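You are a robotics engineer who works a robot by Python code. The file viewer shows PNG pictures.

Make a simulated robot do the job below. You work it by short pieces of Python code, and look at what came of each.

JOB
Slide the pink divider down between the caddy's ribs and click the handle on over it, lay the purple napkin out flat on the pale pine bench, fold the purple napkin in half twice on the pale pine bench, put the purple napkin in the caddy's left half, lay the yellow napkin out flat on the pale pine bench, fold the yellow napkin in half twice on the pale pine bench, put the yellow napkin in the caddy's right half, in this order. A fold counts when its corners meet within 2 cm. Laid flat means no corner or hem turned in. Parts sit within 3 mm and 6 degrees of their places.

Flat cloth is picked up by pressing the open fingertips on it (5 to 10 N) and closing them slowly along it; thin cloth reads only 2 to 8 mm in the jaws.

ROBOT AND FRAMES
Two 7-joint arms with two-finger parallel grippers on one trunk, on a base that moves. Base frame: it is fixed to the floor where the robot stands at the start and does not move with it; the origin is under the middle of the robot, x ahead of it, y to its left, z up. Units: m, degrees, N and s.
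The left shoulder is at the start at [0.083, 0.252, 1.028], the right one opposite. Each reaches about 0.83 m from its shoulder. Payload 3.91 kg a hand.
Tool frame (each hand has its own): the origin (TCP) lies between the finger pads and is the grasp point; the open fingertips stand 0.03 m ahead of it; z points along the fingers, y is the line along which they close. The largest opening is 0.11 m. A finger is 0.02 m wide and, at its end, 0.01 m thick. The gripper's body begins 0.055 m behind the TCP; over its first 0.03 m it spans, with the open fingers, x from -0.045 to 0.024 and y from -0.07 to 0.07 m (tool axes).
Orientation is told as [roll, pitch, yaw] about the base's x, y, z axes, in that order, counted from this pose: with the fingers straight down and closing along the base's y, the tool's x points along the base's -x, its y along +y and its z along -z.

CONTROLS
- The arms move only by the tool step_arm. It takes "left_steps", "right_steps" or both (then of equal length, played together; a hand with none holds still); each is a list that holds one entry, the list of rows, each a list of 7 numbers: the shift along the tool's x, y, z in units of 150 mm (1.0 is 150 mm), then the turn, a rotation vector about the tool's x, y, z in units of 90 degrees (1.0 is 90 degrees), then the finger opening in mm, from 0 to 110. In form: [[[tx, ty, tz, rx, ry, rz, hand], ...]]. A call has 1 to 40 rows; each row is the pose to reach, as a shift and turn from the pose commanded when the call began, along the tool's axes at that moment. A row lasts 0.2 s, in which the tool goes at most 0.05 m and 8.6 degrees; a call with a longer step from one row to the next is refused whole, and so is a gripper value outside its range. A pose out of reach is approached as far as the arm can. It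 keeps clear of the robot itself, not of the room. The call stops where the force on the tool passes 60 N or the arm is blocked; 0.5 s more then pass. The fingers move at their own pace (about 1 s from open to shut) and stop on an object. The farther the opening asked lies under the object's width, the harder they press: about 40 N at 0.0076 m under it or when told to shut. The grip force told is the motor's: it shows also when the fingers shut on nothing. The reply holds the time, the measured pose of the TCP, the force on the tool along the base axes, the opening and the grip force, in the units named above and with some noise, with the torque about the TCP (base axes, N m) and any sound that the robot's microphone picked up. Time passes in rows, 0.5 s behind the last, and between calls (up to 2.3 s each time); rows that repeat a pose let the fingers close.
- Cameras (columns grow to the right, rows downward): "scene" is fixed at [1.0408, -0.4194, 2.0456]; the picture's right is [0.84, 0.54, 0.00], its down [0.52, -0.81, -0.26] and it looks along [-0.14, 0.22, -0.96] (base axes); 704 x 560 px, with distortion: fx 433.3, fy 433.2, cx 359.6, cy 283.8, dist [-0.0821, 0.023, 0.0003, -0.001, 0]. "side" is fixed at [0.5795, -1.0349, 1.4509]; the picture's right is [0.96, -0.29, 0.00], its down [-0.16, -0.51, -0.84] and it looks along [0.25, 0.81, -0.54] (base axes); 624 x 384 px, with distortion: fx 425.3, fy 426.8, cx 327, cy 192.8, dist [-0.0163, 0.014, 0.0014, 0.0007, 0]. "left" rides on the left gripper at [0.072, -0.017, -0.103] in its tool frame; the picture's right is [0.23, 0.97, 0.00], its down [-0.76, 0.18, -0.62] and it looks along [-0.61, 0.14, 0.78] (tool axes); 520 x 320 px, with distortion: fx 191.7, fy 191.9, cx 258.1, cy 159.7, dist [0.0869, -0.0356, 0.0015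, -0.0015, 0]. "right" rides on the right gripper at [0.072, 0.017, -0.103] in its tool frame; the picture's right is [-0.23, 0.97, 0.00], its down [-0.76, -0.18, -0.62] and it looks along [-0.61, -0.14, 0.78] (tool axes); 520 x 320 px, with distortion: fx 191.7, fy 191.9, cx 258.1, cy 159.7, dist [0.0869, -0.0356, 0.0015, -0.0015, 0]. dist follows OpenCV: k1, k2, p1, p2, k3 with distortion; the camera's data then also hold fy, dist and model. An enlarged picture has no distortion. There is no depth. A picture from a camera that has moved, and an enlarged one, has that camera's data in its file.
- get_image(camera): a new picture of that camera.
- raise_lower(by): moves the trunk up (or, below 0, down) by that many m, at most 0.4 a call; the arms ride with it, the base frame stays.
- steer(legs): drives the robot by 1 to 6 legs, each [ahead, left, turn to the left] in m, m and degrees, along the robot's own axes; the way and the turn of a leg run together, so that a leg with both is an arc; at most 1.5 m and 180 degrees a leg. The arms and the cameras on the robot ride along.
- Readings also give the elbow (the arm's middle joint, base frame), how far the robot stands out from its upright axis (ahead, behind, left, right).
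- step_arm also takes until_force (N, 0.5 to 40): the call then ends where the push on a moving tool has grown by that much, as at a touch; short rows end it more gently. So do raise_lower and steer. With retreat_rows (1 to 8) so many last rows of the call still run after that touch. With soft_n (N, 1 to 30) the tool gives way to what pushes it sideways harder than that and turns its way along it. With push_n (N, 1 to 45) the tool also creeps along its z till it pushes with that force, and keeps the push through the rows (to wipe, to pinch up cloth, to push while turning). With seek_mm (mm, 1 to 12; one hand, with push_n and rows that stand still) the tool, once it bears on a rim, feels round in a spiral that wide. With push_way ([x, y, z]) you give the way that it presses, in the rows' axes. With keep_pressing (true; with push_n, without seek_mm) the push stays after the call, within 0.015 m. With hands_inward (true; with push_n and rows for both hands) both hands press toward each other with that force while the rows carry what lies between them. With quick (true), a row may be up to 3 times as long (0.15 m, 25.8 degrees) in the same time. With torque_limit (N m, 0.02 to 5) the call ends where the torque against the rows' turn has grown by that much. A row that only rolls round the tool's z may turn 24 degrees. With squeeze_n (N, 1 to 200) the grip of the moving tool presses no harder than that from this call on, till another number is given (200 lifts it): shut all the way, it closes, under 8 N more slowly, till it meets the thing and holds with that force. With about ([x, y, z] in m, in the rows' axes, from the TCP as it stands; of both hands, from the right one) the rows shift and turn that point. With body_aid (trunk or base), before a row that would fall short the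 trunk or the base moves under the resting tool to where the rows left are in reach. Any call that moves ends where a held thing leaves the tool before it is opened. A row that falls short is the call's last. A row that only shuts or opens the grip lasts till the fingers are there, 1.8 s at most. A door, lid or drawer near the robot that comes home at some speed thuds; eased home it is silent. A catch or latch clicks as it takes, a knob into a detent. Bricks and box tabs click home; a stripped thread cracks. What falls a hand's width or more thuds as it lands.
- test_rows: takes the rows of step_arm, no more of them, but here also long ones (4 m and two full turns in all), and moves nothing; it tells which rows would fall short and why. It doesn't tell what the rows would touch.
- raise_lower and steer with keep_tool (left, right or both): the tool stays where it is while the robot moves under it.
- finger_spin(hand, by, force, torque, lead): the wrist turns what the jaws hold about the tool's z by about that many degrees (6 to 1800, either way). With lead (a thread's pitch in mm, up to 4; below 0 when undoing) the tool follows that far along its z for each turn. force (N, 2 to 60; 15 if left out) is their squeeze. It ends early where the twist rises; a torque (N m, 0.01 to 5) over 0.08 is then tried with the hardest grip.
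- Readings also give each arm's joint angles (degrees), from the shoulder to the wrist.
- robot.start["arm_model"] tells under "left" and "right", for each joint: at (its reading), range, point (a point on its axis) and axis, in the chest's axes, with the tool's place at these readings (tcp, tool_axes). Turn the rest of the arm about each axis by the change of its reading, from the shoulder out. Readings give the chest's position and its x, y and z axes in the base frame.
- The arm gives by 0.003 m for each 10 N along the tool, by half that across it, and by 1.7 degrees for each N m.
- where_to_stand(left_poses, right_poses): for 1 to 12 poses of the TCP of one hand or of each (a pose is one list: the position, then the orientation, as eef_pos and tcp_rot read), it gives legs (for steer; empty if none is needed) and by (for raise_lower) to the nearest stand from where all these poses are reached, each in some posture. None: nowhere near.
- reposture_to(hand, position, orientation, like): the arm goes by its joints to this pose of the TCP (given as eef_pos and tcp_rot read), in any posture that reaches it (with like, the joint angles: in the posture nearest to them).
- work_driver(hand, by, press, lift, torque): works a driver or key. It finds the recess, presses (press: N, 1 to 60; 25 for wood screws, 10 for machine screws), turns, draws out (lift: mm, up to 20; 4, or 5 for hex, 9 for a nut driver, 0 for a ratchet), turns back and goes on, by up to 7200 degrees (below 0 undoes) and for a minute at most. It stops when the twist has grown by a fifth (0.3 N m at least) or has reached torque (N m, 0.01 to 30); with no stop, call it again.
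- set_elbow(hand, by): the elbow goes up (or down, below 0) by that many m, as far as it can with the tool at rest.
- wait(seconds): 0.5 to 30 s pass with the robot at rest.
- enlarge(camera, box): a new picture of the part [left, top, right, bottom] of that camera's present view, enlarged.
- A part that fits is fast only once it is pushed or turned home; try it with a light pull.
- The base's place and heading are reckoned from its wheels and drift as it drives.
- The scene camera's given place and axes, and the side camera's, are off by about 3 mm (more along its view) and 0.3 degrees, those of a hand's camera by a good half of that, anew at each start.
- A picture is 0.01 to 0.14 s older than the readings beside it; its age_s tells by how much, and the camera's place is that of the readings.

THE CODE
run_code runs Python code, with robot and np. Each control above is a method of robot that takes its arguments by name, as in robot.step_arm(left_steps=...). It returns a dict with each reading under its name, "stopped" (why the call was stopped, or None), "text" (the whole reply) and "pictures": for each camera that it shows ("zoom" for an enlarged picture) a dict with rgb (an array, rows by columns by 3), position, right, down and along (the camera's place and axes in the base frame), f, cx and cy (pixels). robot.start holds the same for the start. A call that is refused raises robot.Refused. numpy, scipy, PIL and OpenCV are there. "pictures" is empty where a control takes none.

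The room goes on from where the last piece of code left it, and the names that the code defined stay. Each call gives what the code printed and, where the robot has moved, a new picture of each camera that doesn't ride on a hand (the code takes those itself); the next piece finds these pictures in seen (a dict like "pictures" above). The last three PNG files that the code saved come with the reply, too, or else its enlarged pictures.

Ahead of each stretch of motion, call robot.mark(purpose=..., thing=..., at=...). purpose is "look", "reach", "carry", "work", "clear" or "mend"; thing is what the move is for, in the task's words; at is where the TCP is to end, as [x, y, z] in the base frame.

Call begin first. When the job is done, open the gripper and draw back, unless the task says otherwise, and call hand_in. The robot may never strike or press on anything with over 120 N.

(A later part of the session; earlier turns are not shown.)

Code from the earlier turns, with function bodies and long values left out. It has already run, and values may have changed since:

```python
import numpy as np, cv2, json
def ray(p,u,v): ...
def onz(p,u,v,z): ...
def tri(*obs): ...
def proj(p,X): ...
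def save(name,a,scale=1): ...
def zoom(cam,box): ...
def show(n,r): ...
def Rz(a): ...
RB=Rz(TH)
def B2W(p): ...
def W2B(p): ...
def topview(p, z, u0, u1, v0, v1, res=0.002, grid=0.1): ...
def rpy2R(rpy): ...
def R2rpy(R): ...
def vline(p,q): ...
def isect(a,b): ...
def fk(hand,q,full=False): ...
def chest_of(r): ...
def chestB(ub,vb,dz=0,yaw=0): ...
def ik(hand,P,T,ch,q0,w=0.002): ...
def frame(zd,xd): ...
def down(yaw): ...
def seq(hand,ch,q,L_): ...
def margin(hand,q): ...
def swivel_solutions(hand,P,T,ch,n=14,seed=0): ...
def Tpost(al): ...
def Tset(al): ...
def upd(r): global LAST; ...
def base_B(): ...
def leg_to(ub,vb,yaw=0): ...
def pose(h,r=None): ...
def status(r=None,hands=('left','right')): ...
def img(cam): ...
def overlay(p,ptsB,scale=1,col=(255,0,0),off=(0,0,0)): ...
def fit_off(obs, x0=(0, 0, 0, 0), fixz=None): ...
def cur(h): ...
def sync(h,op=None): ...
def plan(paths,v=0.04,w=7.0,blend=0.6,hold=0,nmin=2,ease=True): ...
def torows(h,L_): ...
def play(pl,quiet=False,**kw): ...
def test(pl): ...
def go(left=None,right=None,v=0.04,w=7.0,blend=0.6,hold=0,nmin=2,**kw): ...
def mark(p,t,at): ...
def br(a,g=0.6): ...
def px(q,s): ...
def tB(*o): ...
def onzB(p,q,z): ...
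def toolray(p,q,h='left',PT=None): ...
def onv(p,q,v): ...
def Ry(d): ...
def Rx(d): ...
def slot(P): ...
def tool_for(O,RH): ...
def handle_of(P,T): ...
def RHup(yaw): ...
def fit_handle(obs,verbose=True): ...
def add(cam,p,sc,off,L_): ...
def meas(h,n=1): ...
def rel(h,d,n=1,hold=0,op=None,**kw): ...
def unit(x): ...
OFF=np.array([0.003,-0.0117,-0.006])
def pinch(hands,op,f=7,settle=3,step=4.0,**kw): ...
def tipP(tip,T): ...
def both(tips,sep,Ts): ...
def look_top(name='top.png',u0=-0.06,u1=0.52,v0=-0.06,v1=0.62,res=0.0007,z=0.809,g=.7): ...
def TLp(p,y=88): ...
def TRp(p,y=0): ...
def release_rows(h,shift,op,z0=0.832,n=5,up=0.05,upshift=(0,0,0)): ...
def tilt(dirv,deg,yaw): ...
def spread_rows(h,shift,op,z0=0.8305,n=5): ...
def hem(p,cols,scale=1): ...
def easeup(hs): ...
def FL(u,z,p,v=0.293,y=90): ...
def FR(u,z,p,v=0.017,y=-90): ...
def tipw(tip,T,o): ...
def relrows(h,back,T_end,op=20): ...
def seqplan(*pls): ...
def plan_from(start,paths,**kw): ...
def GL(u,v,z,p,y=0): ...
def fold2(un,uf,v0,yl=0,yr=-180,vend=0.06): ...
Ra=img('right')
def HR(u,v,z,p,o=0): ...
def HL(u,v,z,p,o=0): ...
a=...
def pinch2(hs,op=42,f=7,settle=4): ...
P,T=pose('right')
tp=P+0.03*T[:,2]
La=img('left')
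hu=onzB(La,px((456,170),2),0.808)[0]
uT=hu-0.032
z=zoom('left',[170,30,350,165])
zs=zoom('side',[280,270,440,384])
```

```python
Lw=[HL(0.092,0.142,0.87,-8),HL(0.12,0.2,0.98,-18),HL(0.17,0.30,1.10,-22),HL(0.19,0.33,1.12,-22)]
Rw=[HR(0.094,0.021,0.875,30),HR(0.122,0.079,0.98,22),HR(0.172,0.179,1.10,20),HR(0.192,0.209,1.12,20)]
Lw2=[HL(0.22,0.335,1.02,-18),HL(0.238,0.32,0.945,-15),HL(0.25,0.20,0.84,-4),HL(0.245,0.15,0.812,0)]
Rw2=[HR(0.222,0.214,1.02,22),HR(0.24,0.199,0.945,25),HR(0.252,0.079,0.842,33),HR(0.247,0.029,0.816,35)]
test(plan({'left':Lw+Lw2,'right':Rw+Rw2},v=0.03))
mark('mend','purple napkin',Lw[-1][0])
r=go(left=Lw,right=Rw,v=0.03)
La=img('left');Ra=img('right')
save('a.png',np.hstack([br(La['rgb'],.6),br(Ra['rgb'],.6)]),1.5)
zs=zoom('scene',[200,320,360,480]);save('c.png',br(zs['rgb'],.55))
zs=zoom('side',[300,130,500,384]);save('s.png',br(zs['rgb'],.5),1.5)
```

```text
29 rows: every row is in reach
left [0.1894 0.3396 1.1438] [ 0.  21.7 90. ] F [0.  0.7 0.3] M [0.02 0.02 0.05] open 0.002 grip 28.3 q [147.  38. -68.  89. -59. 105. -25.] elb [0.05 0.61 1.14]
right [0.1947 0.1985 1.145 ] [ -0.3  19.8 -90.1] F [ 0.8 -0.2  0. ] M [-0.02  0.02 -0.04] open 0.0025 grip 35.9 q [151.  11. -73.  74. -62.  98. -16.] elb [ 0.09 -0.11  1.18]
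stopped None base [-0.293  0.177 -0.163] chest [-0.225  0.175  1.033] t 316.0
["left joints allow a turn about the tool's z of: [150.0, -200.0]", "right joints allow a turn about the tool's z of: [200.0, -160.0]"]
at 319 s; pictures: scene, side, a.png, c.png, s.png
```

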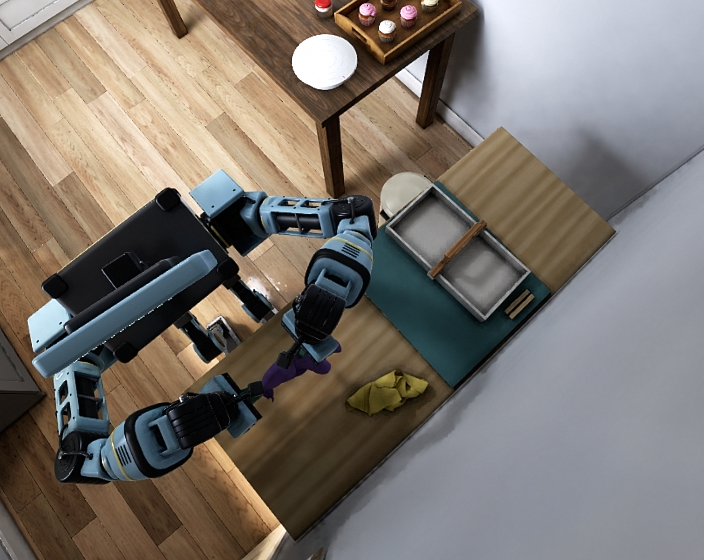

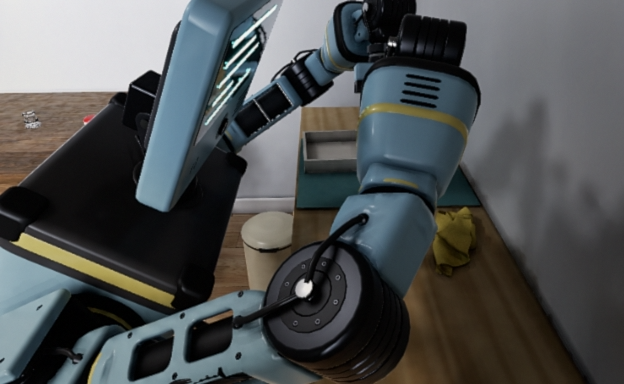

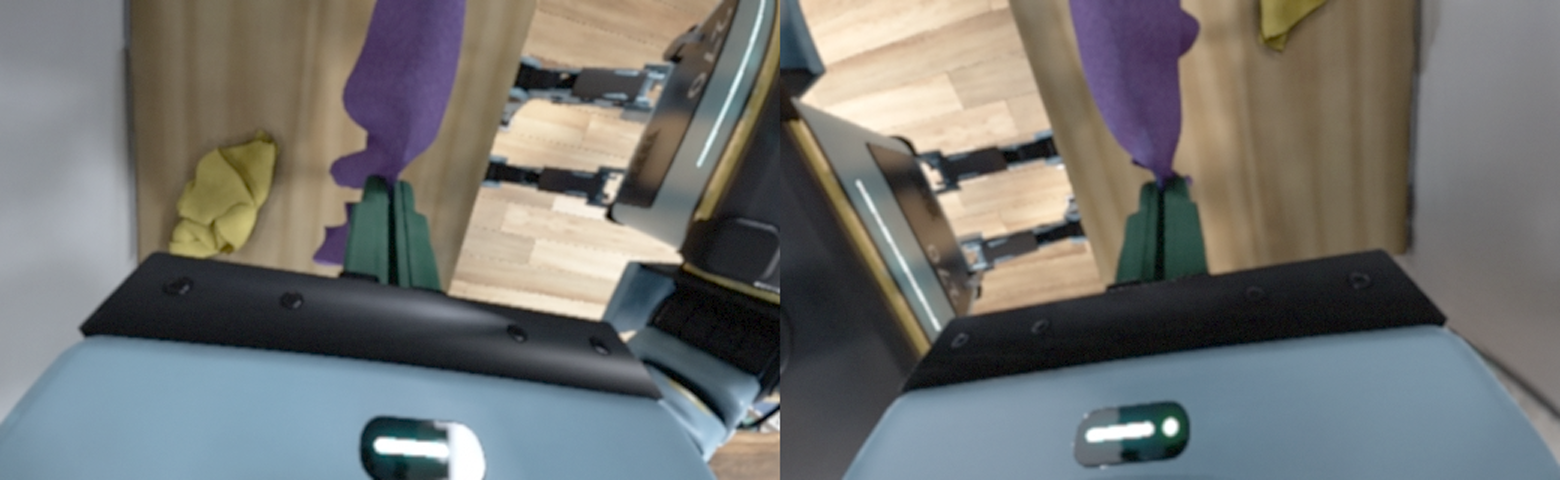

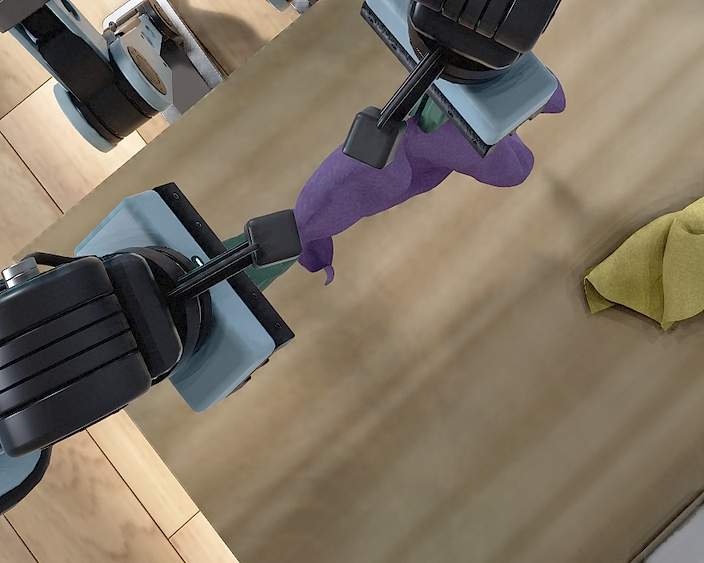

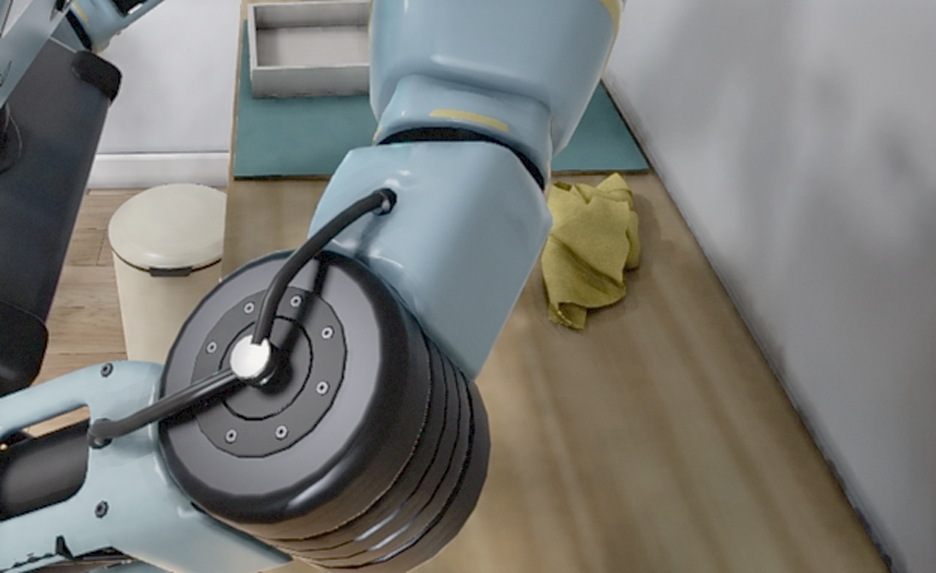

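```python
ws=[(0.25,0.315,1.035,-18,22),(0.288,0.275,0.95,-12,27),(0.30,0.165,0.845,-2,34),(0.298,0.122,0.813,0,35)]
Lw2=[HL(u,v,z,p) for u,v,z,p,q in ws];Rw2=[HR(u+0.002,v-0.121,z+0.003,q) for u,v,z,p,q in ws]
pl=plan({'left':Lw2,'right':Rw2},v=0.025);test(pl)
mark('mend','purple napkin',Lw2[-1][0])
r=play(pl)
La=img('left');Ra=img('right')
save('a.png',np.hstack([br(La['rgb'],.6),br(Ra['rgb'],.6)]),1.5)
p=look_top(u0=0.05,u1=0.45,v0=-0.04,v1=0.42,res=0.0005)
zs=zoom('side',[330,240,500,384]);save('s.png',br(zs['rgb'],.5),1.3)
```

```text
19 rows: every row is in reach
left [0.298  0.1217 0.8377] [-0.1 -0.2 90.2] F [-0.8  2.1  6.1] M [ 0.06  0.04 -0.02] open 0.002 grip 28.0 q [126.  -4. -91.  57. -88.  90. -29.] elb [0.12 0.38 1.03]
right [ 0.2996 -0.0161  0.8342] [ -0.5  34.5 -90.4] F [-0.1 -0.   1.2] M [-0.01  0.01  0.01] open 0.0025 grip 35.2 q [113.  45. -77.  85. -71.  73. -55.] elb [ 0.04 -0.29  0.98]
stopped None base [-0.293  0.178 -0.163] chest [-0.226  0.175  1.033] t 324.5
["left joints allow a turn about the tool's z of: [140.0, -200.0]", "right joints allow a turn about the tool's z of: [260.0, -120.0]"]
at 325 s; pictures: scene, side, a.png, top.png, s.png
```

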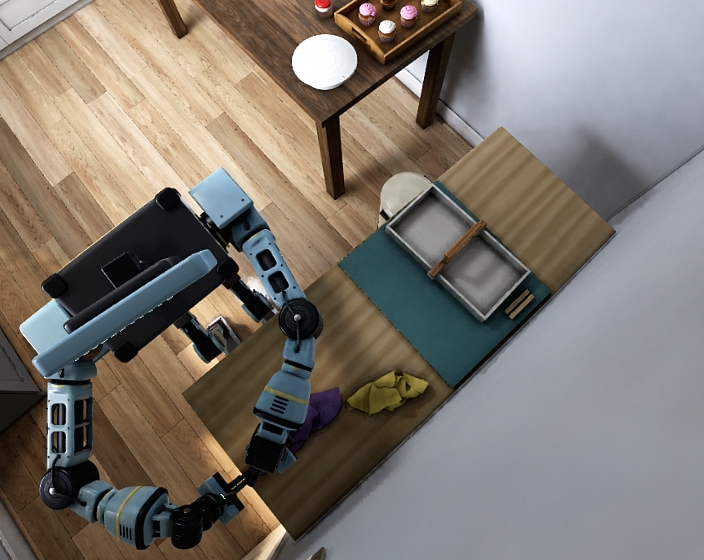

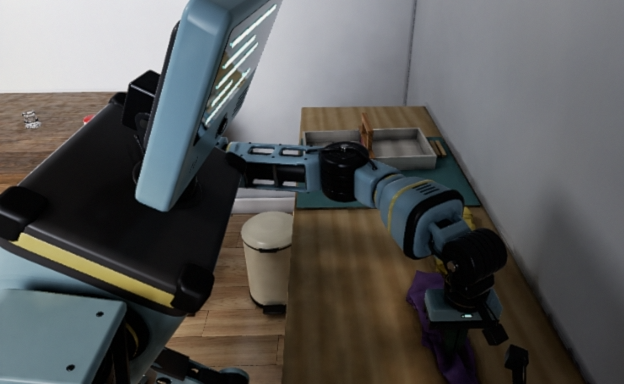

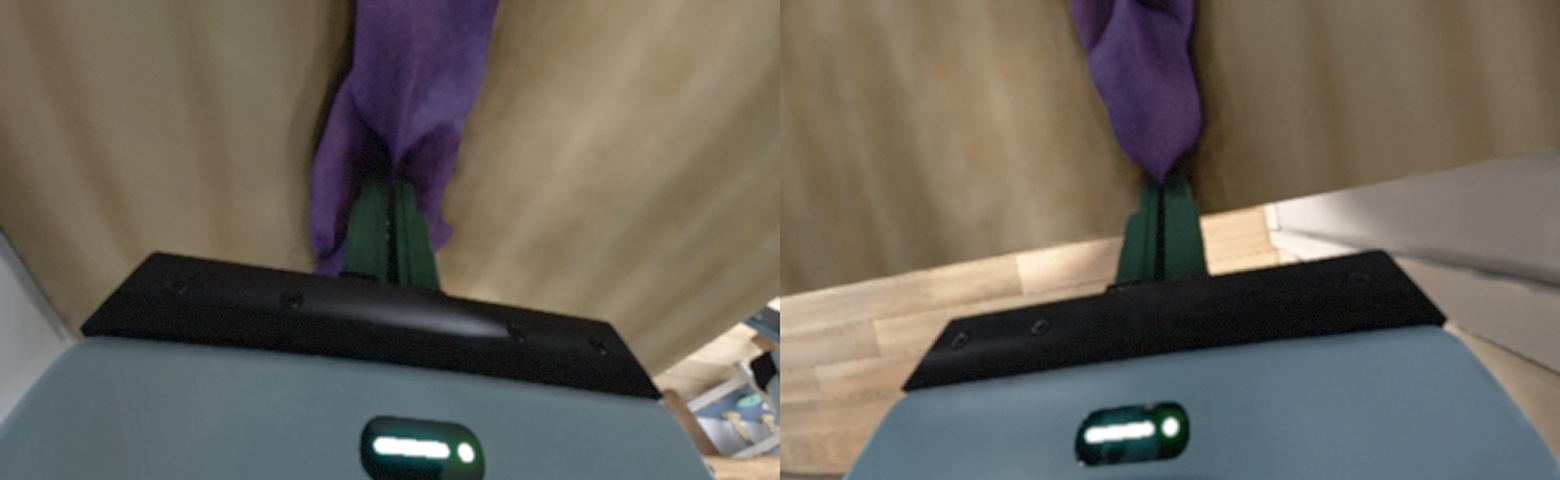

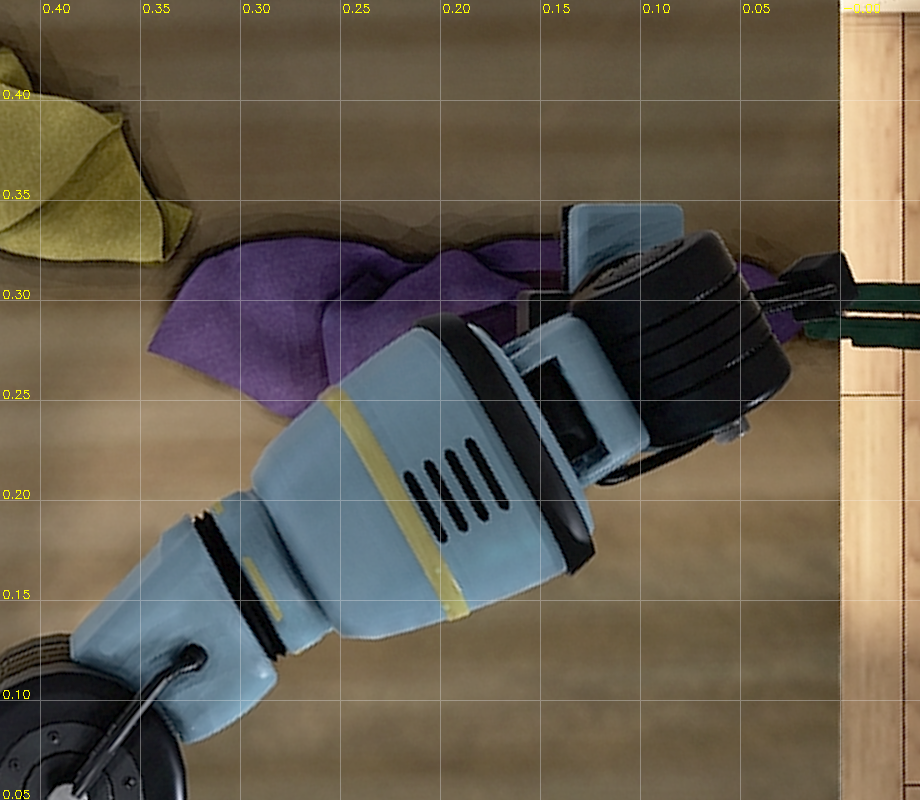

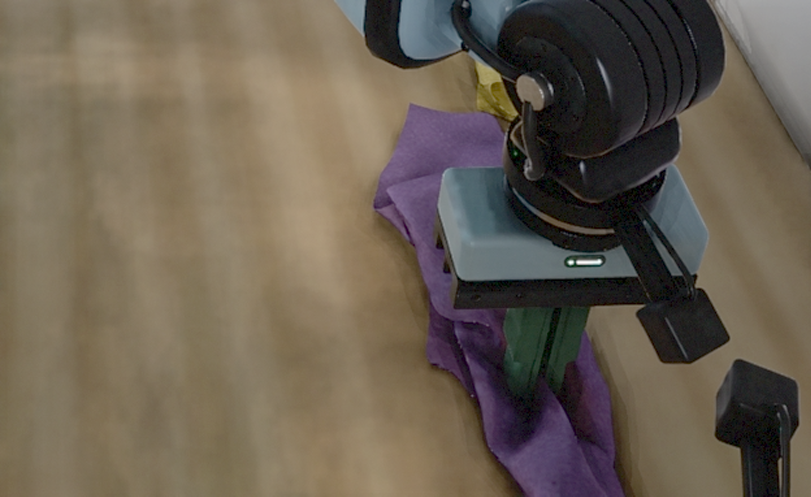

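```python
P,T,_=cur('left')
A_={'left':[(P+[0,0,0.002],T,12),(P+[0,0,0.005],T,24),(P+[0,0,0.015],T,32)]}
B_=plan_from(A_,{'left':[([0.295,0.15,0.895],T,42),([0.275,0.25,0.895],T,42)]},v=0.03)
mark('mend','purple napkin corner',[0.275,0.25,0.895])
r=play(seqplan(A_,B_))
La=img('left');Ra=img('right')
save('L.png',br(La['rgb'],.55),2)
p=look_top(u0=0.15,u1=0.42,v0=-0.04,v1=0.42,res=0.0005)
zs=zoom('side',[380,250,500,384]);save('s.png',br(zs['rgb'],.5),2)
```

```text
left [0.276  0.2497 0.8906] [ 0.1 -0.6 90.3] F [-1.1 -0.   0.1] M [ 0.02 -0.04  0.02] open 0.0413 grip 0.0 q [131.  19. -89.  83. -84.  94. -26.] elb [0.11 0.51 1.06]
stopped None base [-0.293  0.177 -0.163] chest [-0.227  0.174  1.033] t 327.0
["left joints allow a turn about the tool's z of: [140.0, -200.0]"]
at 327 s; pictures: scene, side, L.png, top.png, s.png
```

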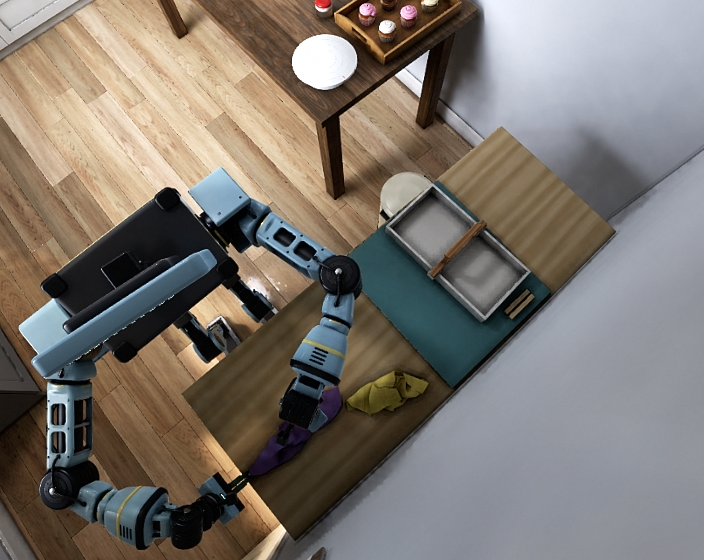

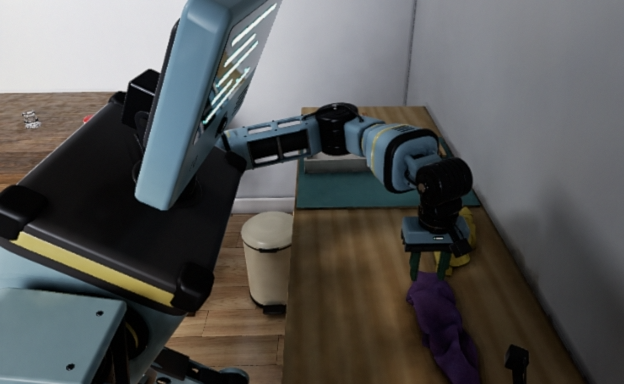

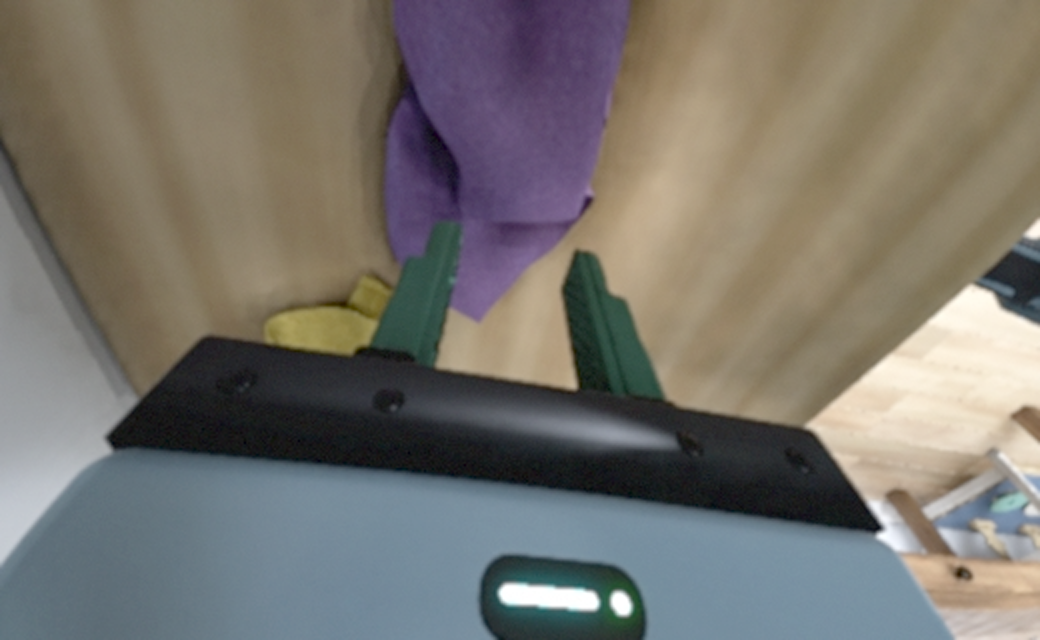

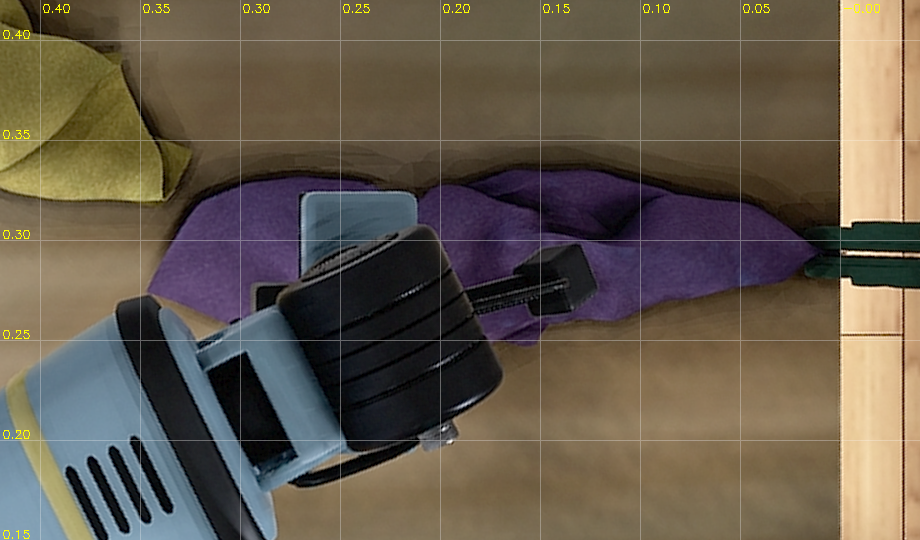

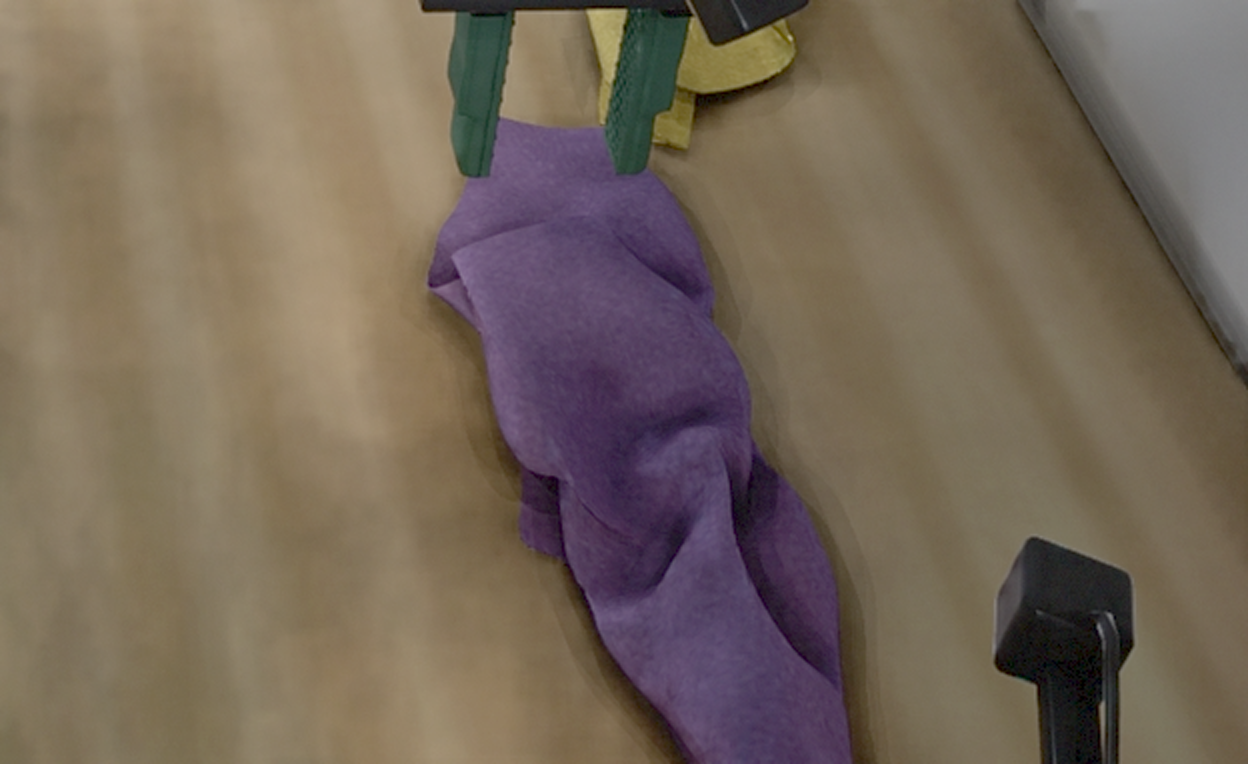

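```python
z=zoom('left',[185,0,325,165]);save('z1.png',br(z['rgb'],.45),2.2)
zs=zoom('scene',[245,405,325,485]);save('c.png',br(zs['rgb'],.4),1.5)
zs=zoom('side',[400,280,480,360]);save('s.png',br(zs['rgb'],.42),2.2)
```

```text
at 327 s; pictures: z1.png, c.png, s.png
```

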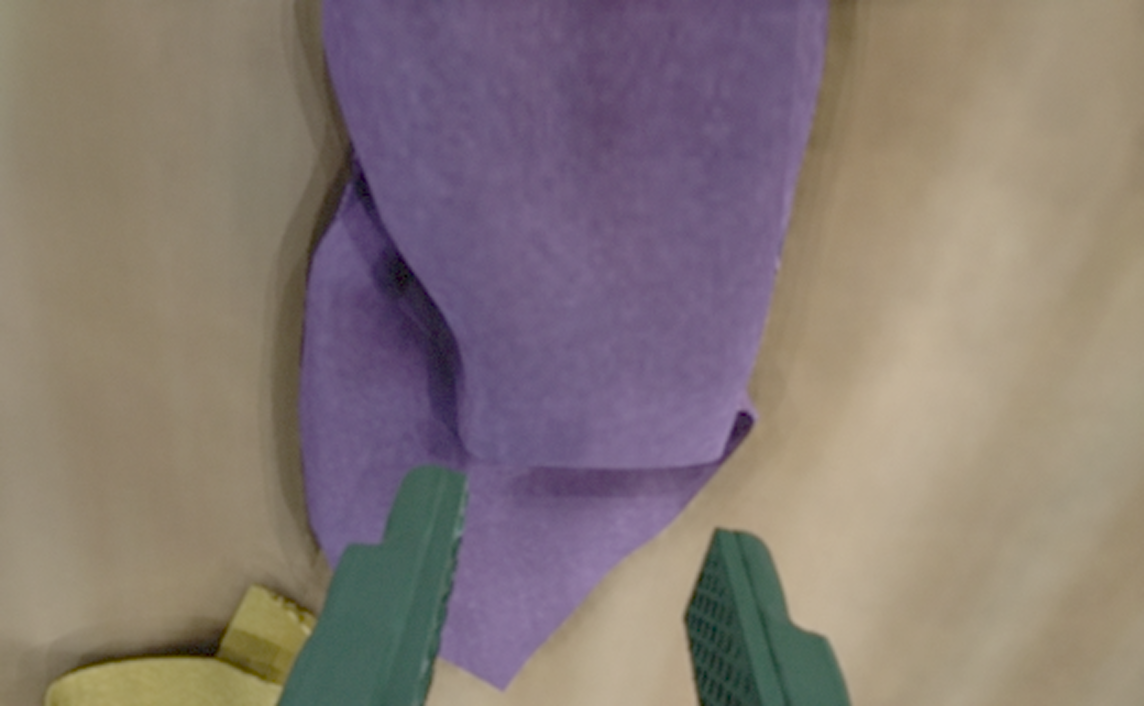

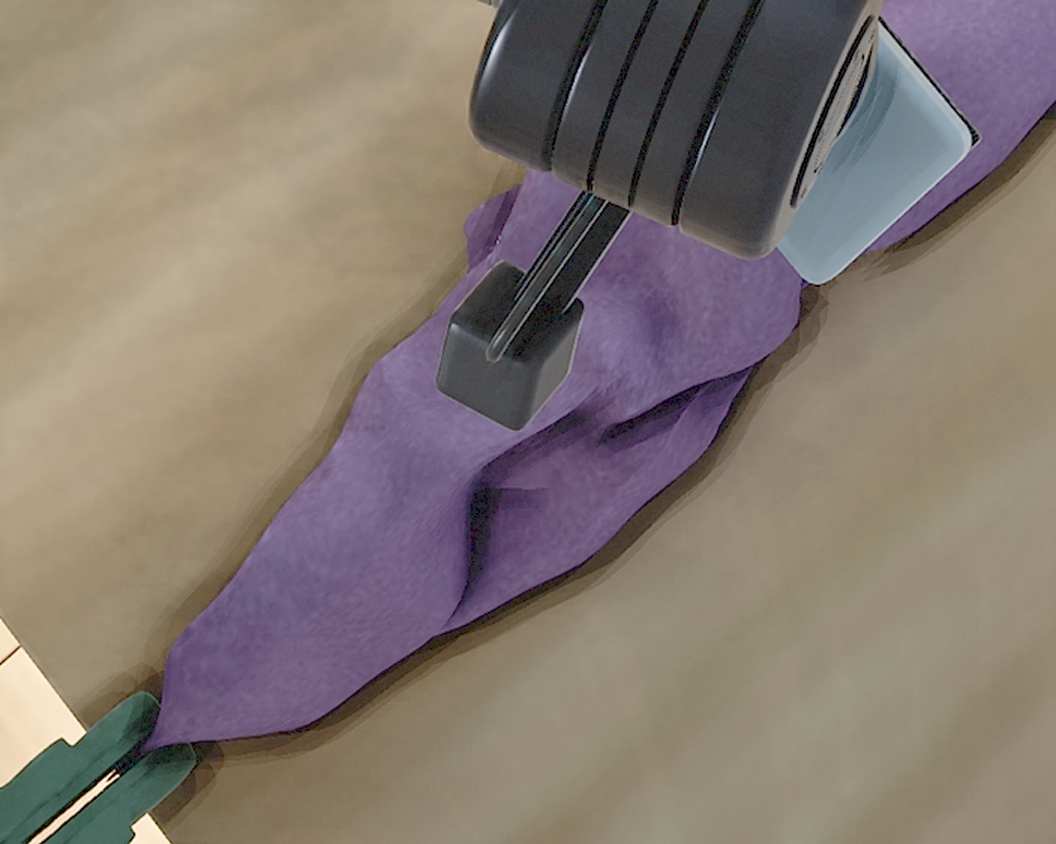

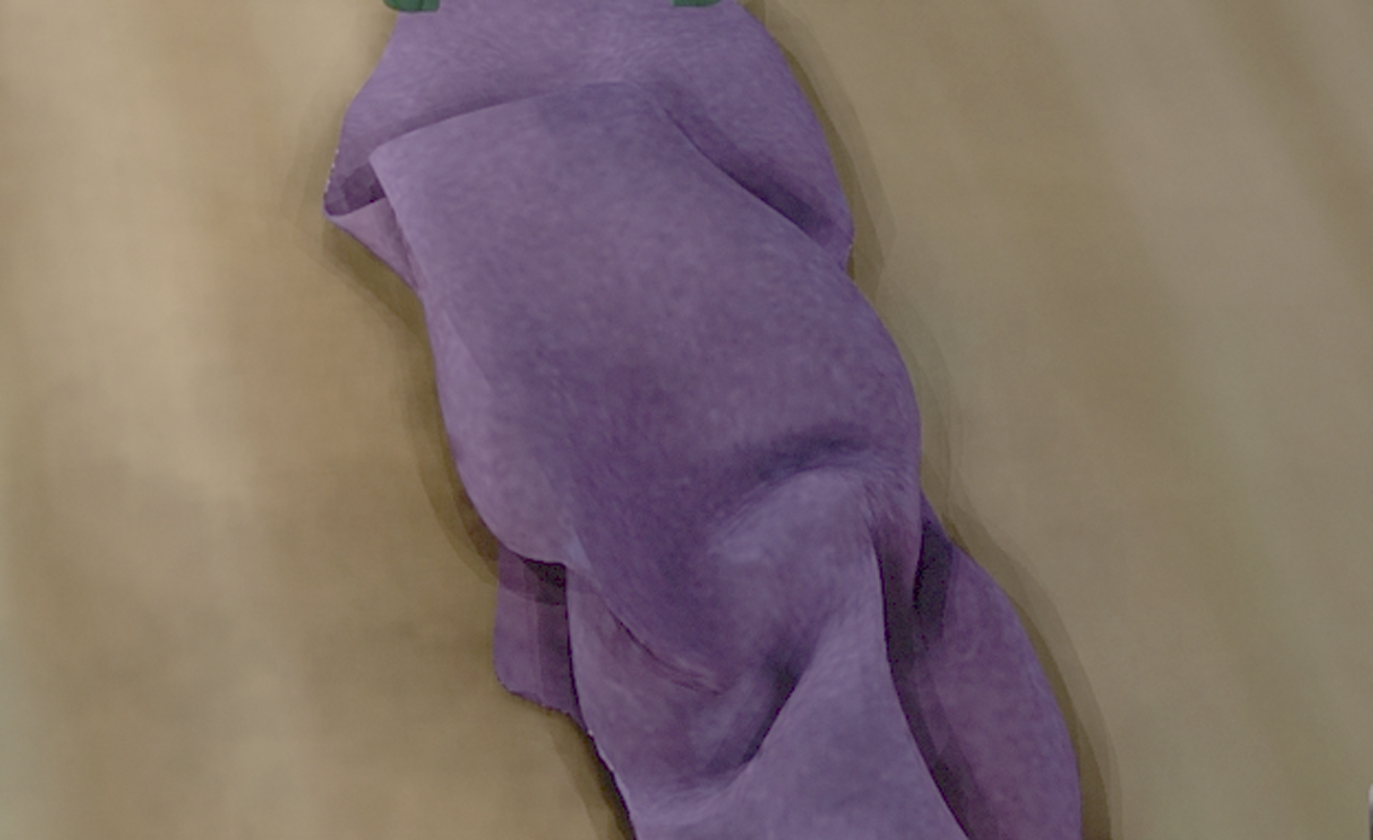

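```python
for nm,a,b in (('C',(468,455),(635,85)),('fold end',(722,458),(372,155)),('hem',(400,245),(790,225))):
    print(nm,tB((z,)+tuple(px(a,2.2)),(zs,)+tuple(px(b,2.2))))
    print('  ',[np.round(onzB(z,px(a,2.2),zz),4).tolist() for zz in (0.81,0.82,0.83)])
print(OFF)
```

```text
C (array([0.2968, 0.2488, 0.8405]), [1.0, 1.0])
   [[0.2988, 0.2626, 0.81], [0.2984, 0.2578, 0.82], [0.298, 0.2531, 0.83]]
fold end (array([0.2467, 0.2423, 0.8299]), [0.7, 0.7])
   [[0.2419, 0.2497, 0.81], [0.2446, 0.2457, 0.82], [0.2473, 0.2417, 0.83]]
hem (array([0.3147, 0.214 , 0.8411]), [1.0, 1.0])
   [[0.3182, 0.2222, 0.81], [0.3168, 0.2197, 0.82], [0.3154, 0.2172, 0.83]]
[ 0.003  -0.0117 -0.006 ]
at 327 s; pictures: none, as the robot has not moved
```

```python
OFF=np.array([0.004,-0.011,-0.006])
def fx(p):
    q=dict(p);q['position']=np.array(p['position'])+RB@OFF;return q
for nm,a,b in (('C',(468,455),(635,85)),('fold end',(722,458),(372,155)),('B',(503,688),None)):
    if b: print(nm,tB((z,)+tuple(px(a,2.2)),(fx(zs),)+tuple(px(b,2.2))))
    else: print(nm,onzB(z,px(a,2.2),0.803))
```

```text
C (array([0.3017, 0.2545, 0.8215]), [4.2, 4.2])
fold end (array([0.2486, 0.2413, 0.8201]), [5.4, 5.4])
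B [0.2785 0.3349 0.803 ]
at 327 s; pictures: none, as the robot has not moved
```

```python
TC=down(102);Pc=np.array([0.2755,0.2385,0.0])
mark('mend','purple napkin corner',[0.2755,0.2385,0.836])
go(left=[(Pc+[0,0,0.865],TC,35),(Pc+[0,0,0.850],TC,35)],v=0.015,quiet=True)
z0=zoom('left',[185,30,345,165])
r=play({'left':[(Pc+[0,0,zz],TC,35) for zz in np.arange(0.847,0.831,-0.003)]},until_force=1.8)
z1=zoom('left',[185,30,345,165])
save('z.png',np.hstack([br(z0['rgb'],.5),br(z1['rgb'],.5)]),1.4)
zs=zoom('side',[400,260,480,340]);save('s.png',br(zs['rgb'],.42),1.5)
```

```text
left [0.2756 0.2394 0.8329] [  0.   -0.4 102. ] F [-0.1 -0.2  0.9] M [ 0.01 -0.04 -0.03] open 0.0346 grip 0.0 q [126.  18. -92.  83. -88.  89. -13.] elb [0.11 0.5  1.03]
stopped stopped in row 6 (left hand): the force on the tool changed by as much as was asked; the commanded pose now lies on the row's line, as far along as the tool got base [-0.293  0.177 -0.163] chest [-0.227  0.174  1.033] t 330.2
["left joints allow a turn about the tool's z of: [150.0, -180.0]", "stopped in row 6 (left hand): the force on the tool changed by as much as was asked; the commanded pose now lies on the row's line, as far along as the tool got"]
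at 330 s; pictures: scene, side, z.png, s.png
```

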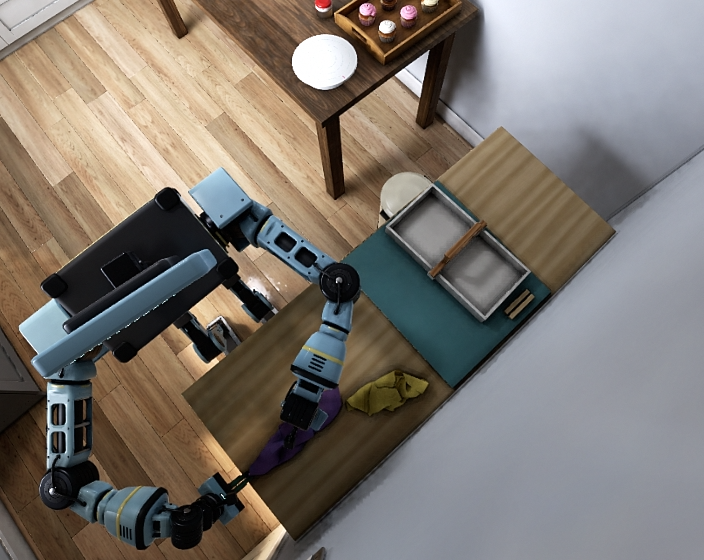

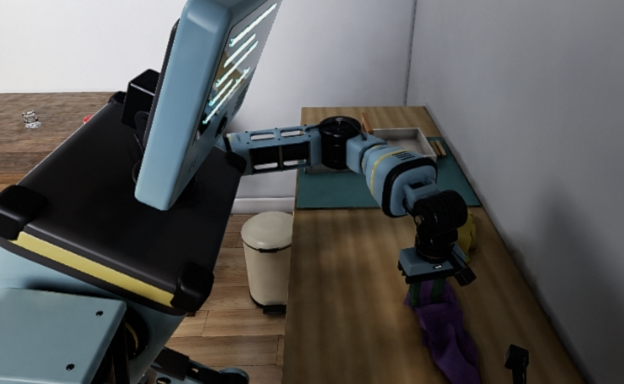

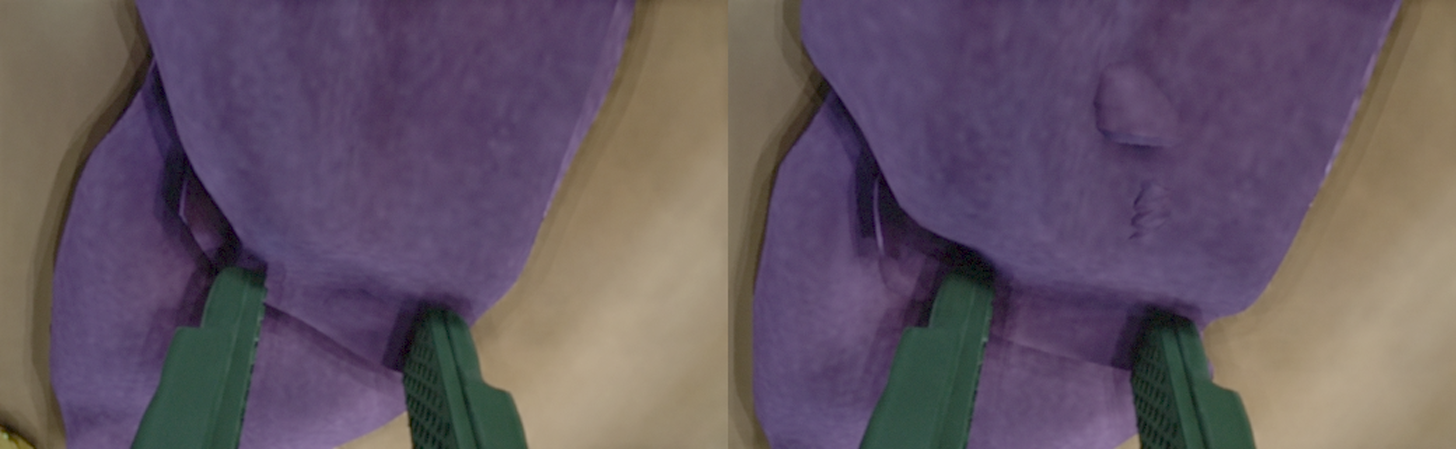

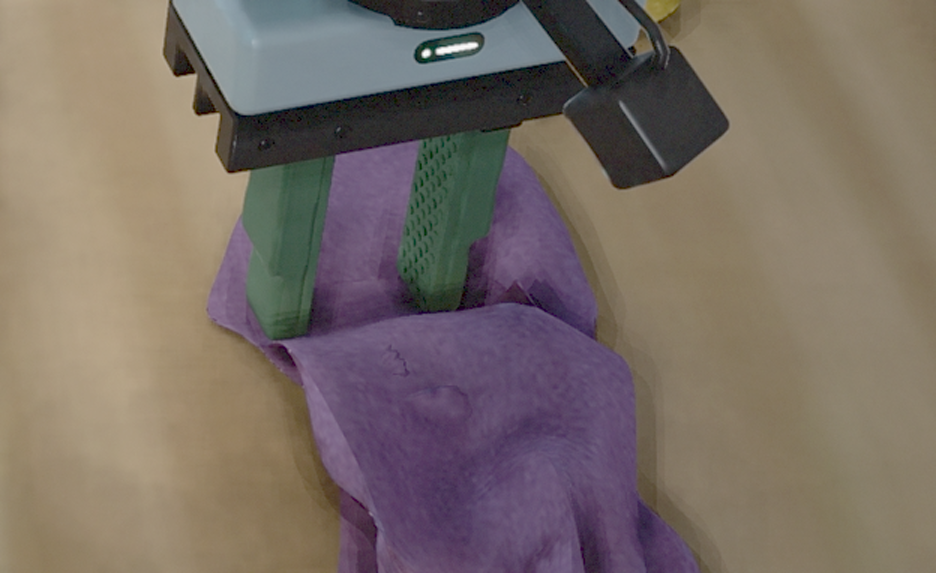

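```python
z1=zoom('left',[195,60,300,150]);save('z1.png',br(z1['rgb'],.38),2.4)
zs=zoom('side',[415,285,470,320]);save('s.png',br(zs['rgb'],.38),2)
```

```text
at 330 s; pictures: z1.png, s.png
```

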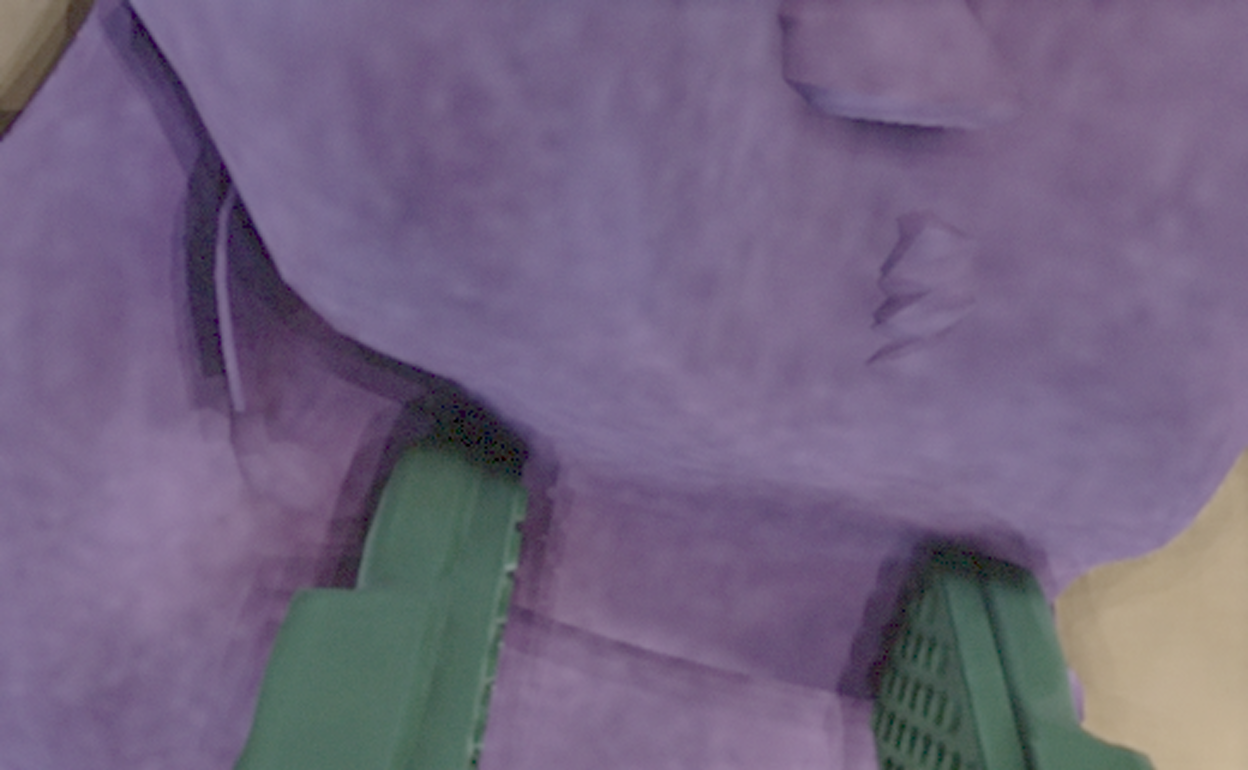

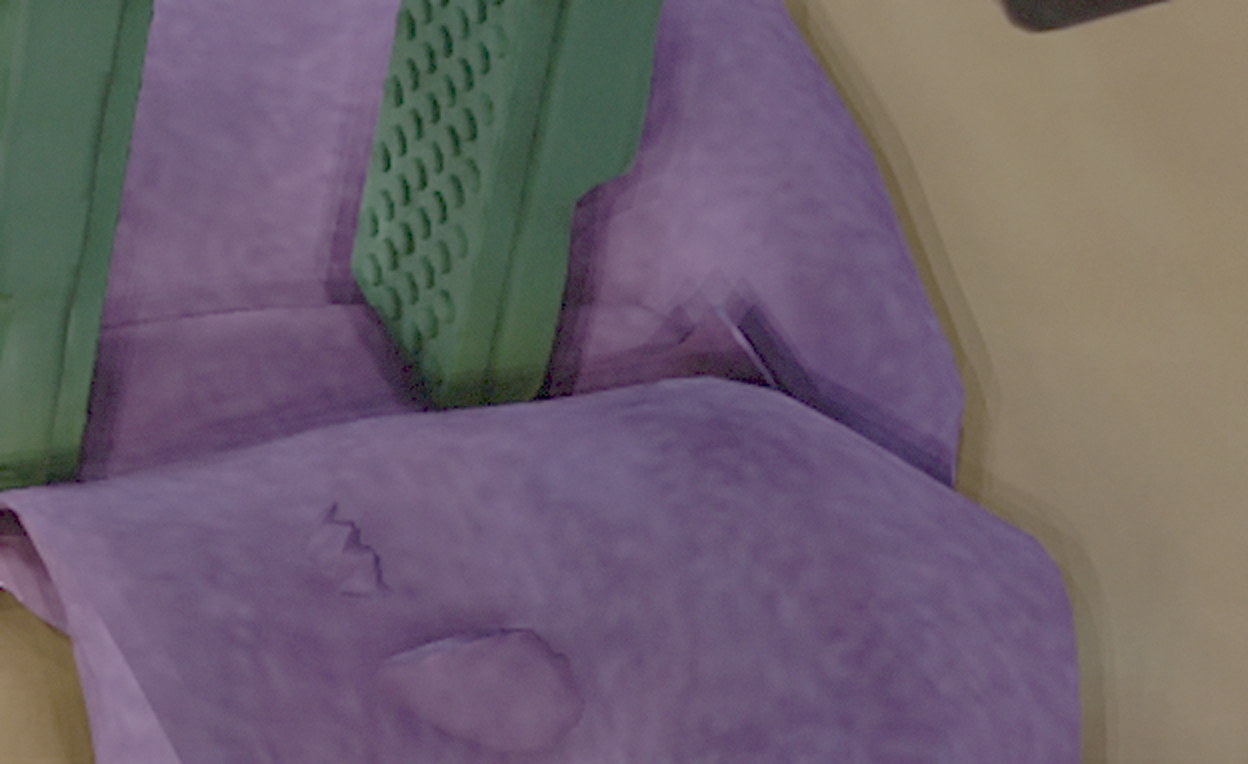

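```python
print(tB((z1,)+tuple(px((238,410),2.4)),(fx(zs),)+tuple(px((718,308),2))))
print([np.round(onzB(z1,px(q,2.4),0.805),4).tolist() for q in [(238,410),(250,490),(510,610),(870,695)]])
P,T,_=cur('left');d=-T[:,1]
print(d)
Pn=P+0.017*d;Pn[2]=0.836
mark('mend','purple napkin corner',Pn)
r=play({'left':[(P+[0,0,0.008],T,36),((P+Pn)/2+[0,0,0.010],T,38),(Pn+[0,0,0.006],T,38),(Pn,T,38)]},quiet=True)
z0=zoom('left',[185,30,345,165])
r=pinch2(('left',),op=38,f=4,settle=3)
z1=zoom('left',[185,30,345,165])
save('z.png',np.hstack([br(z0['rgb'],.45),br(z1['rgb'],.45)]),1.4)
zs=zoom('side',[400,260,480,340]);save('s.png',br(zs['rgb'],.42),1.5)
```

```text
(array([0.3206, 0.2334, 0.8131]), [5.1, 5.1])
[[0.3175, 0.2414, 0.805], [0.3147, 0.2481, 0.805], [0.2904, 0.2496, 0.805], [0.2569, 0.2438, 0.805]]
[ 0.978   0.2085 -0.    ]
left [0.2914 0.2433 0.8406] [ -0.1  -0.5 101.9] F [-0.3  0.3  0.4] M [0.02 0.02 0.02] open 0.0022 grip 16.0 q [126.  17. -92.  79. -88.  90. -17.] elb [0.12 0.5  1.03]
stopped None base [-0.293  0.177 -0.163] chest [-0.227  0.174  1.033] t 336.5
["left joints allow a turn about the tool's z of: [150.0, -190.0]"]
at 337 s; pictures: scene, side, z.png, s.png
```

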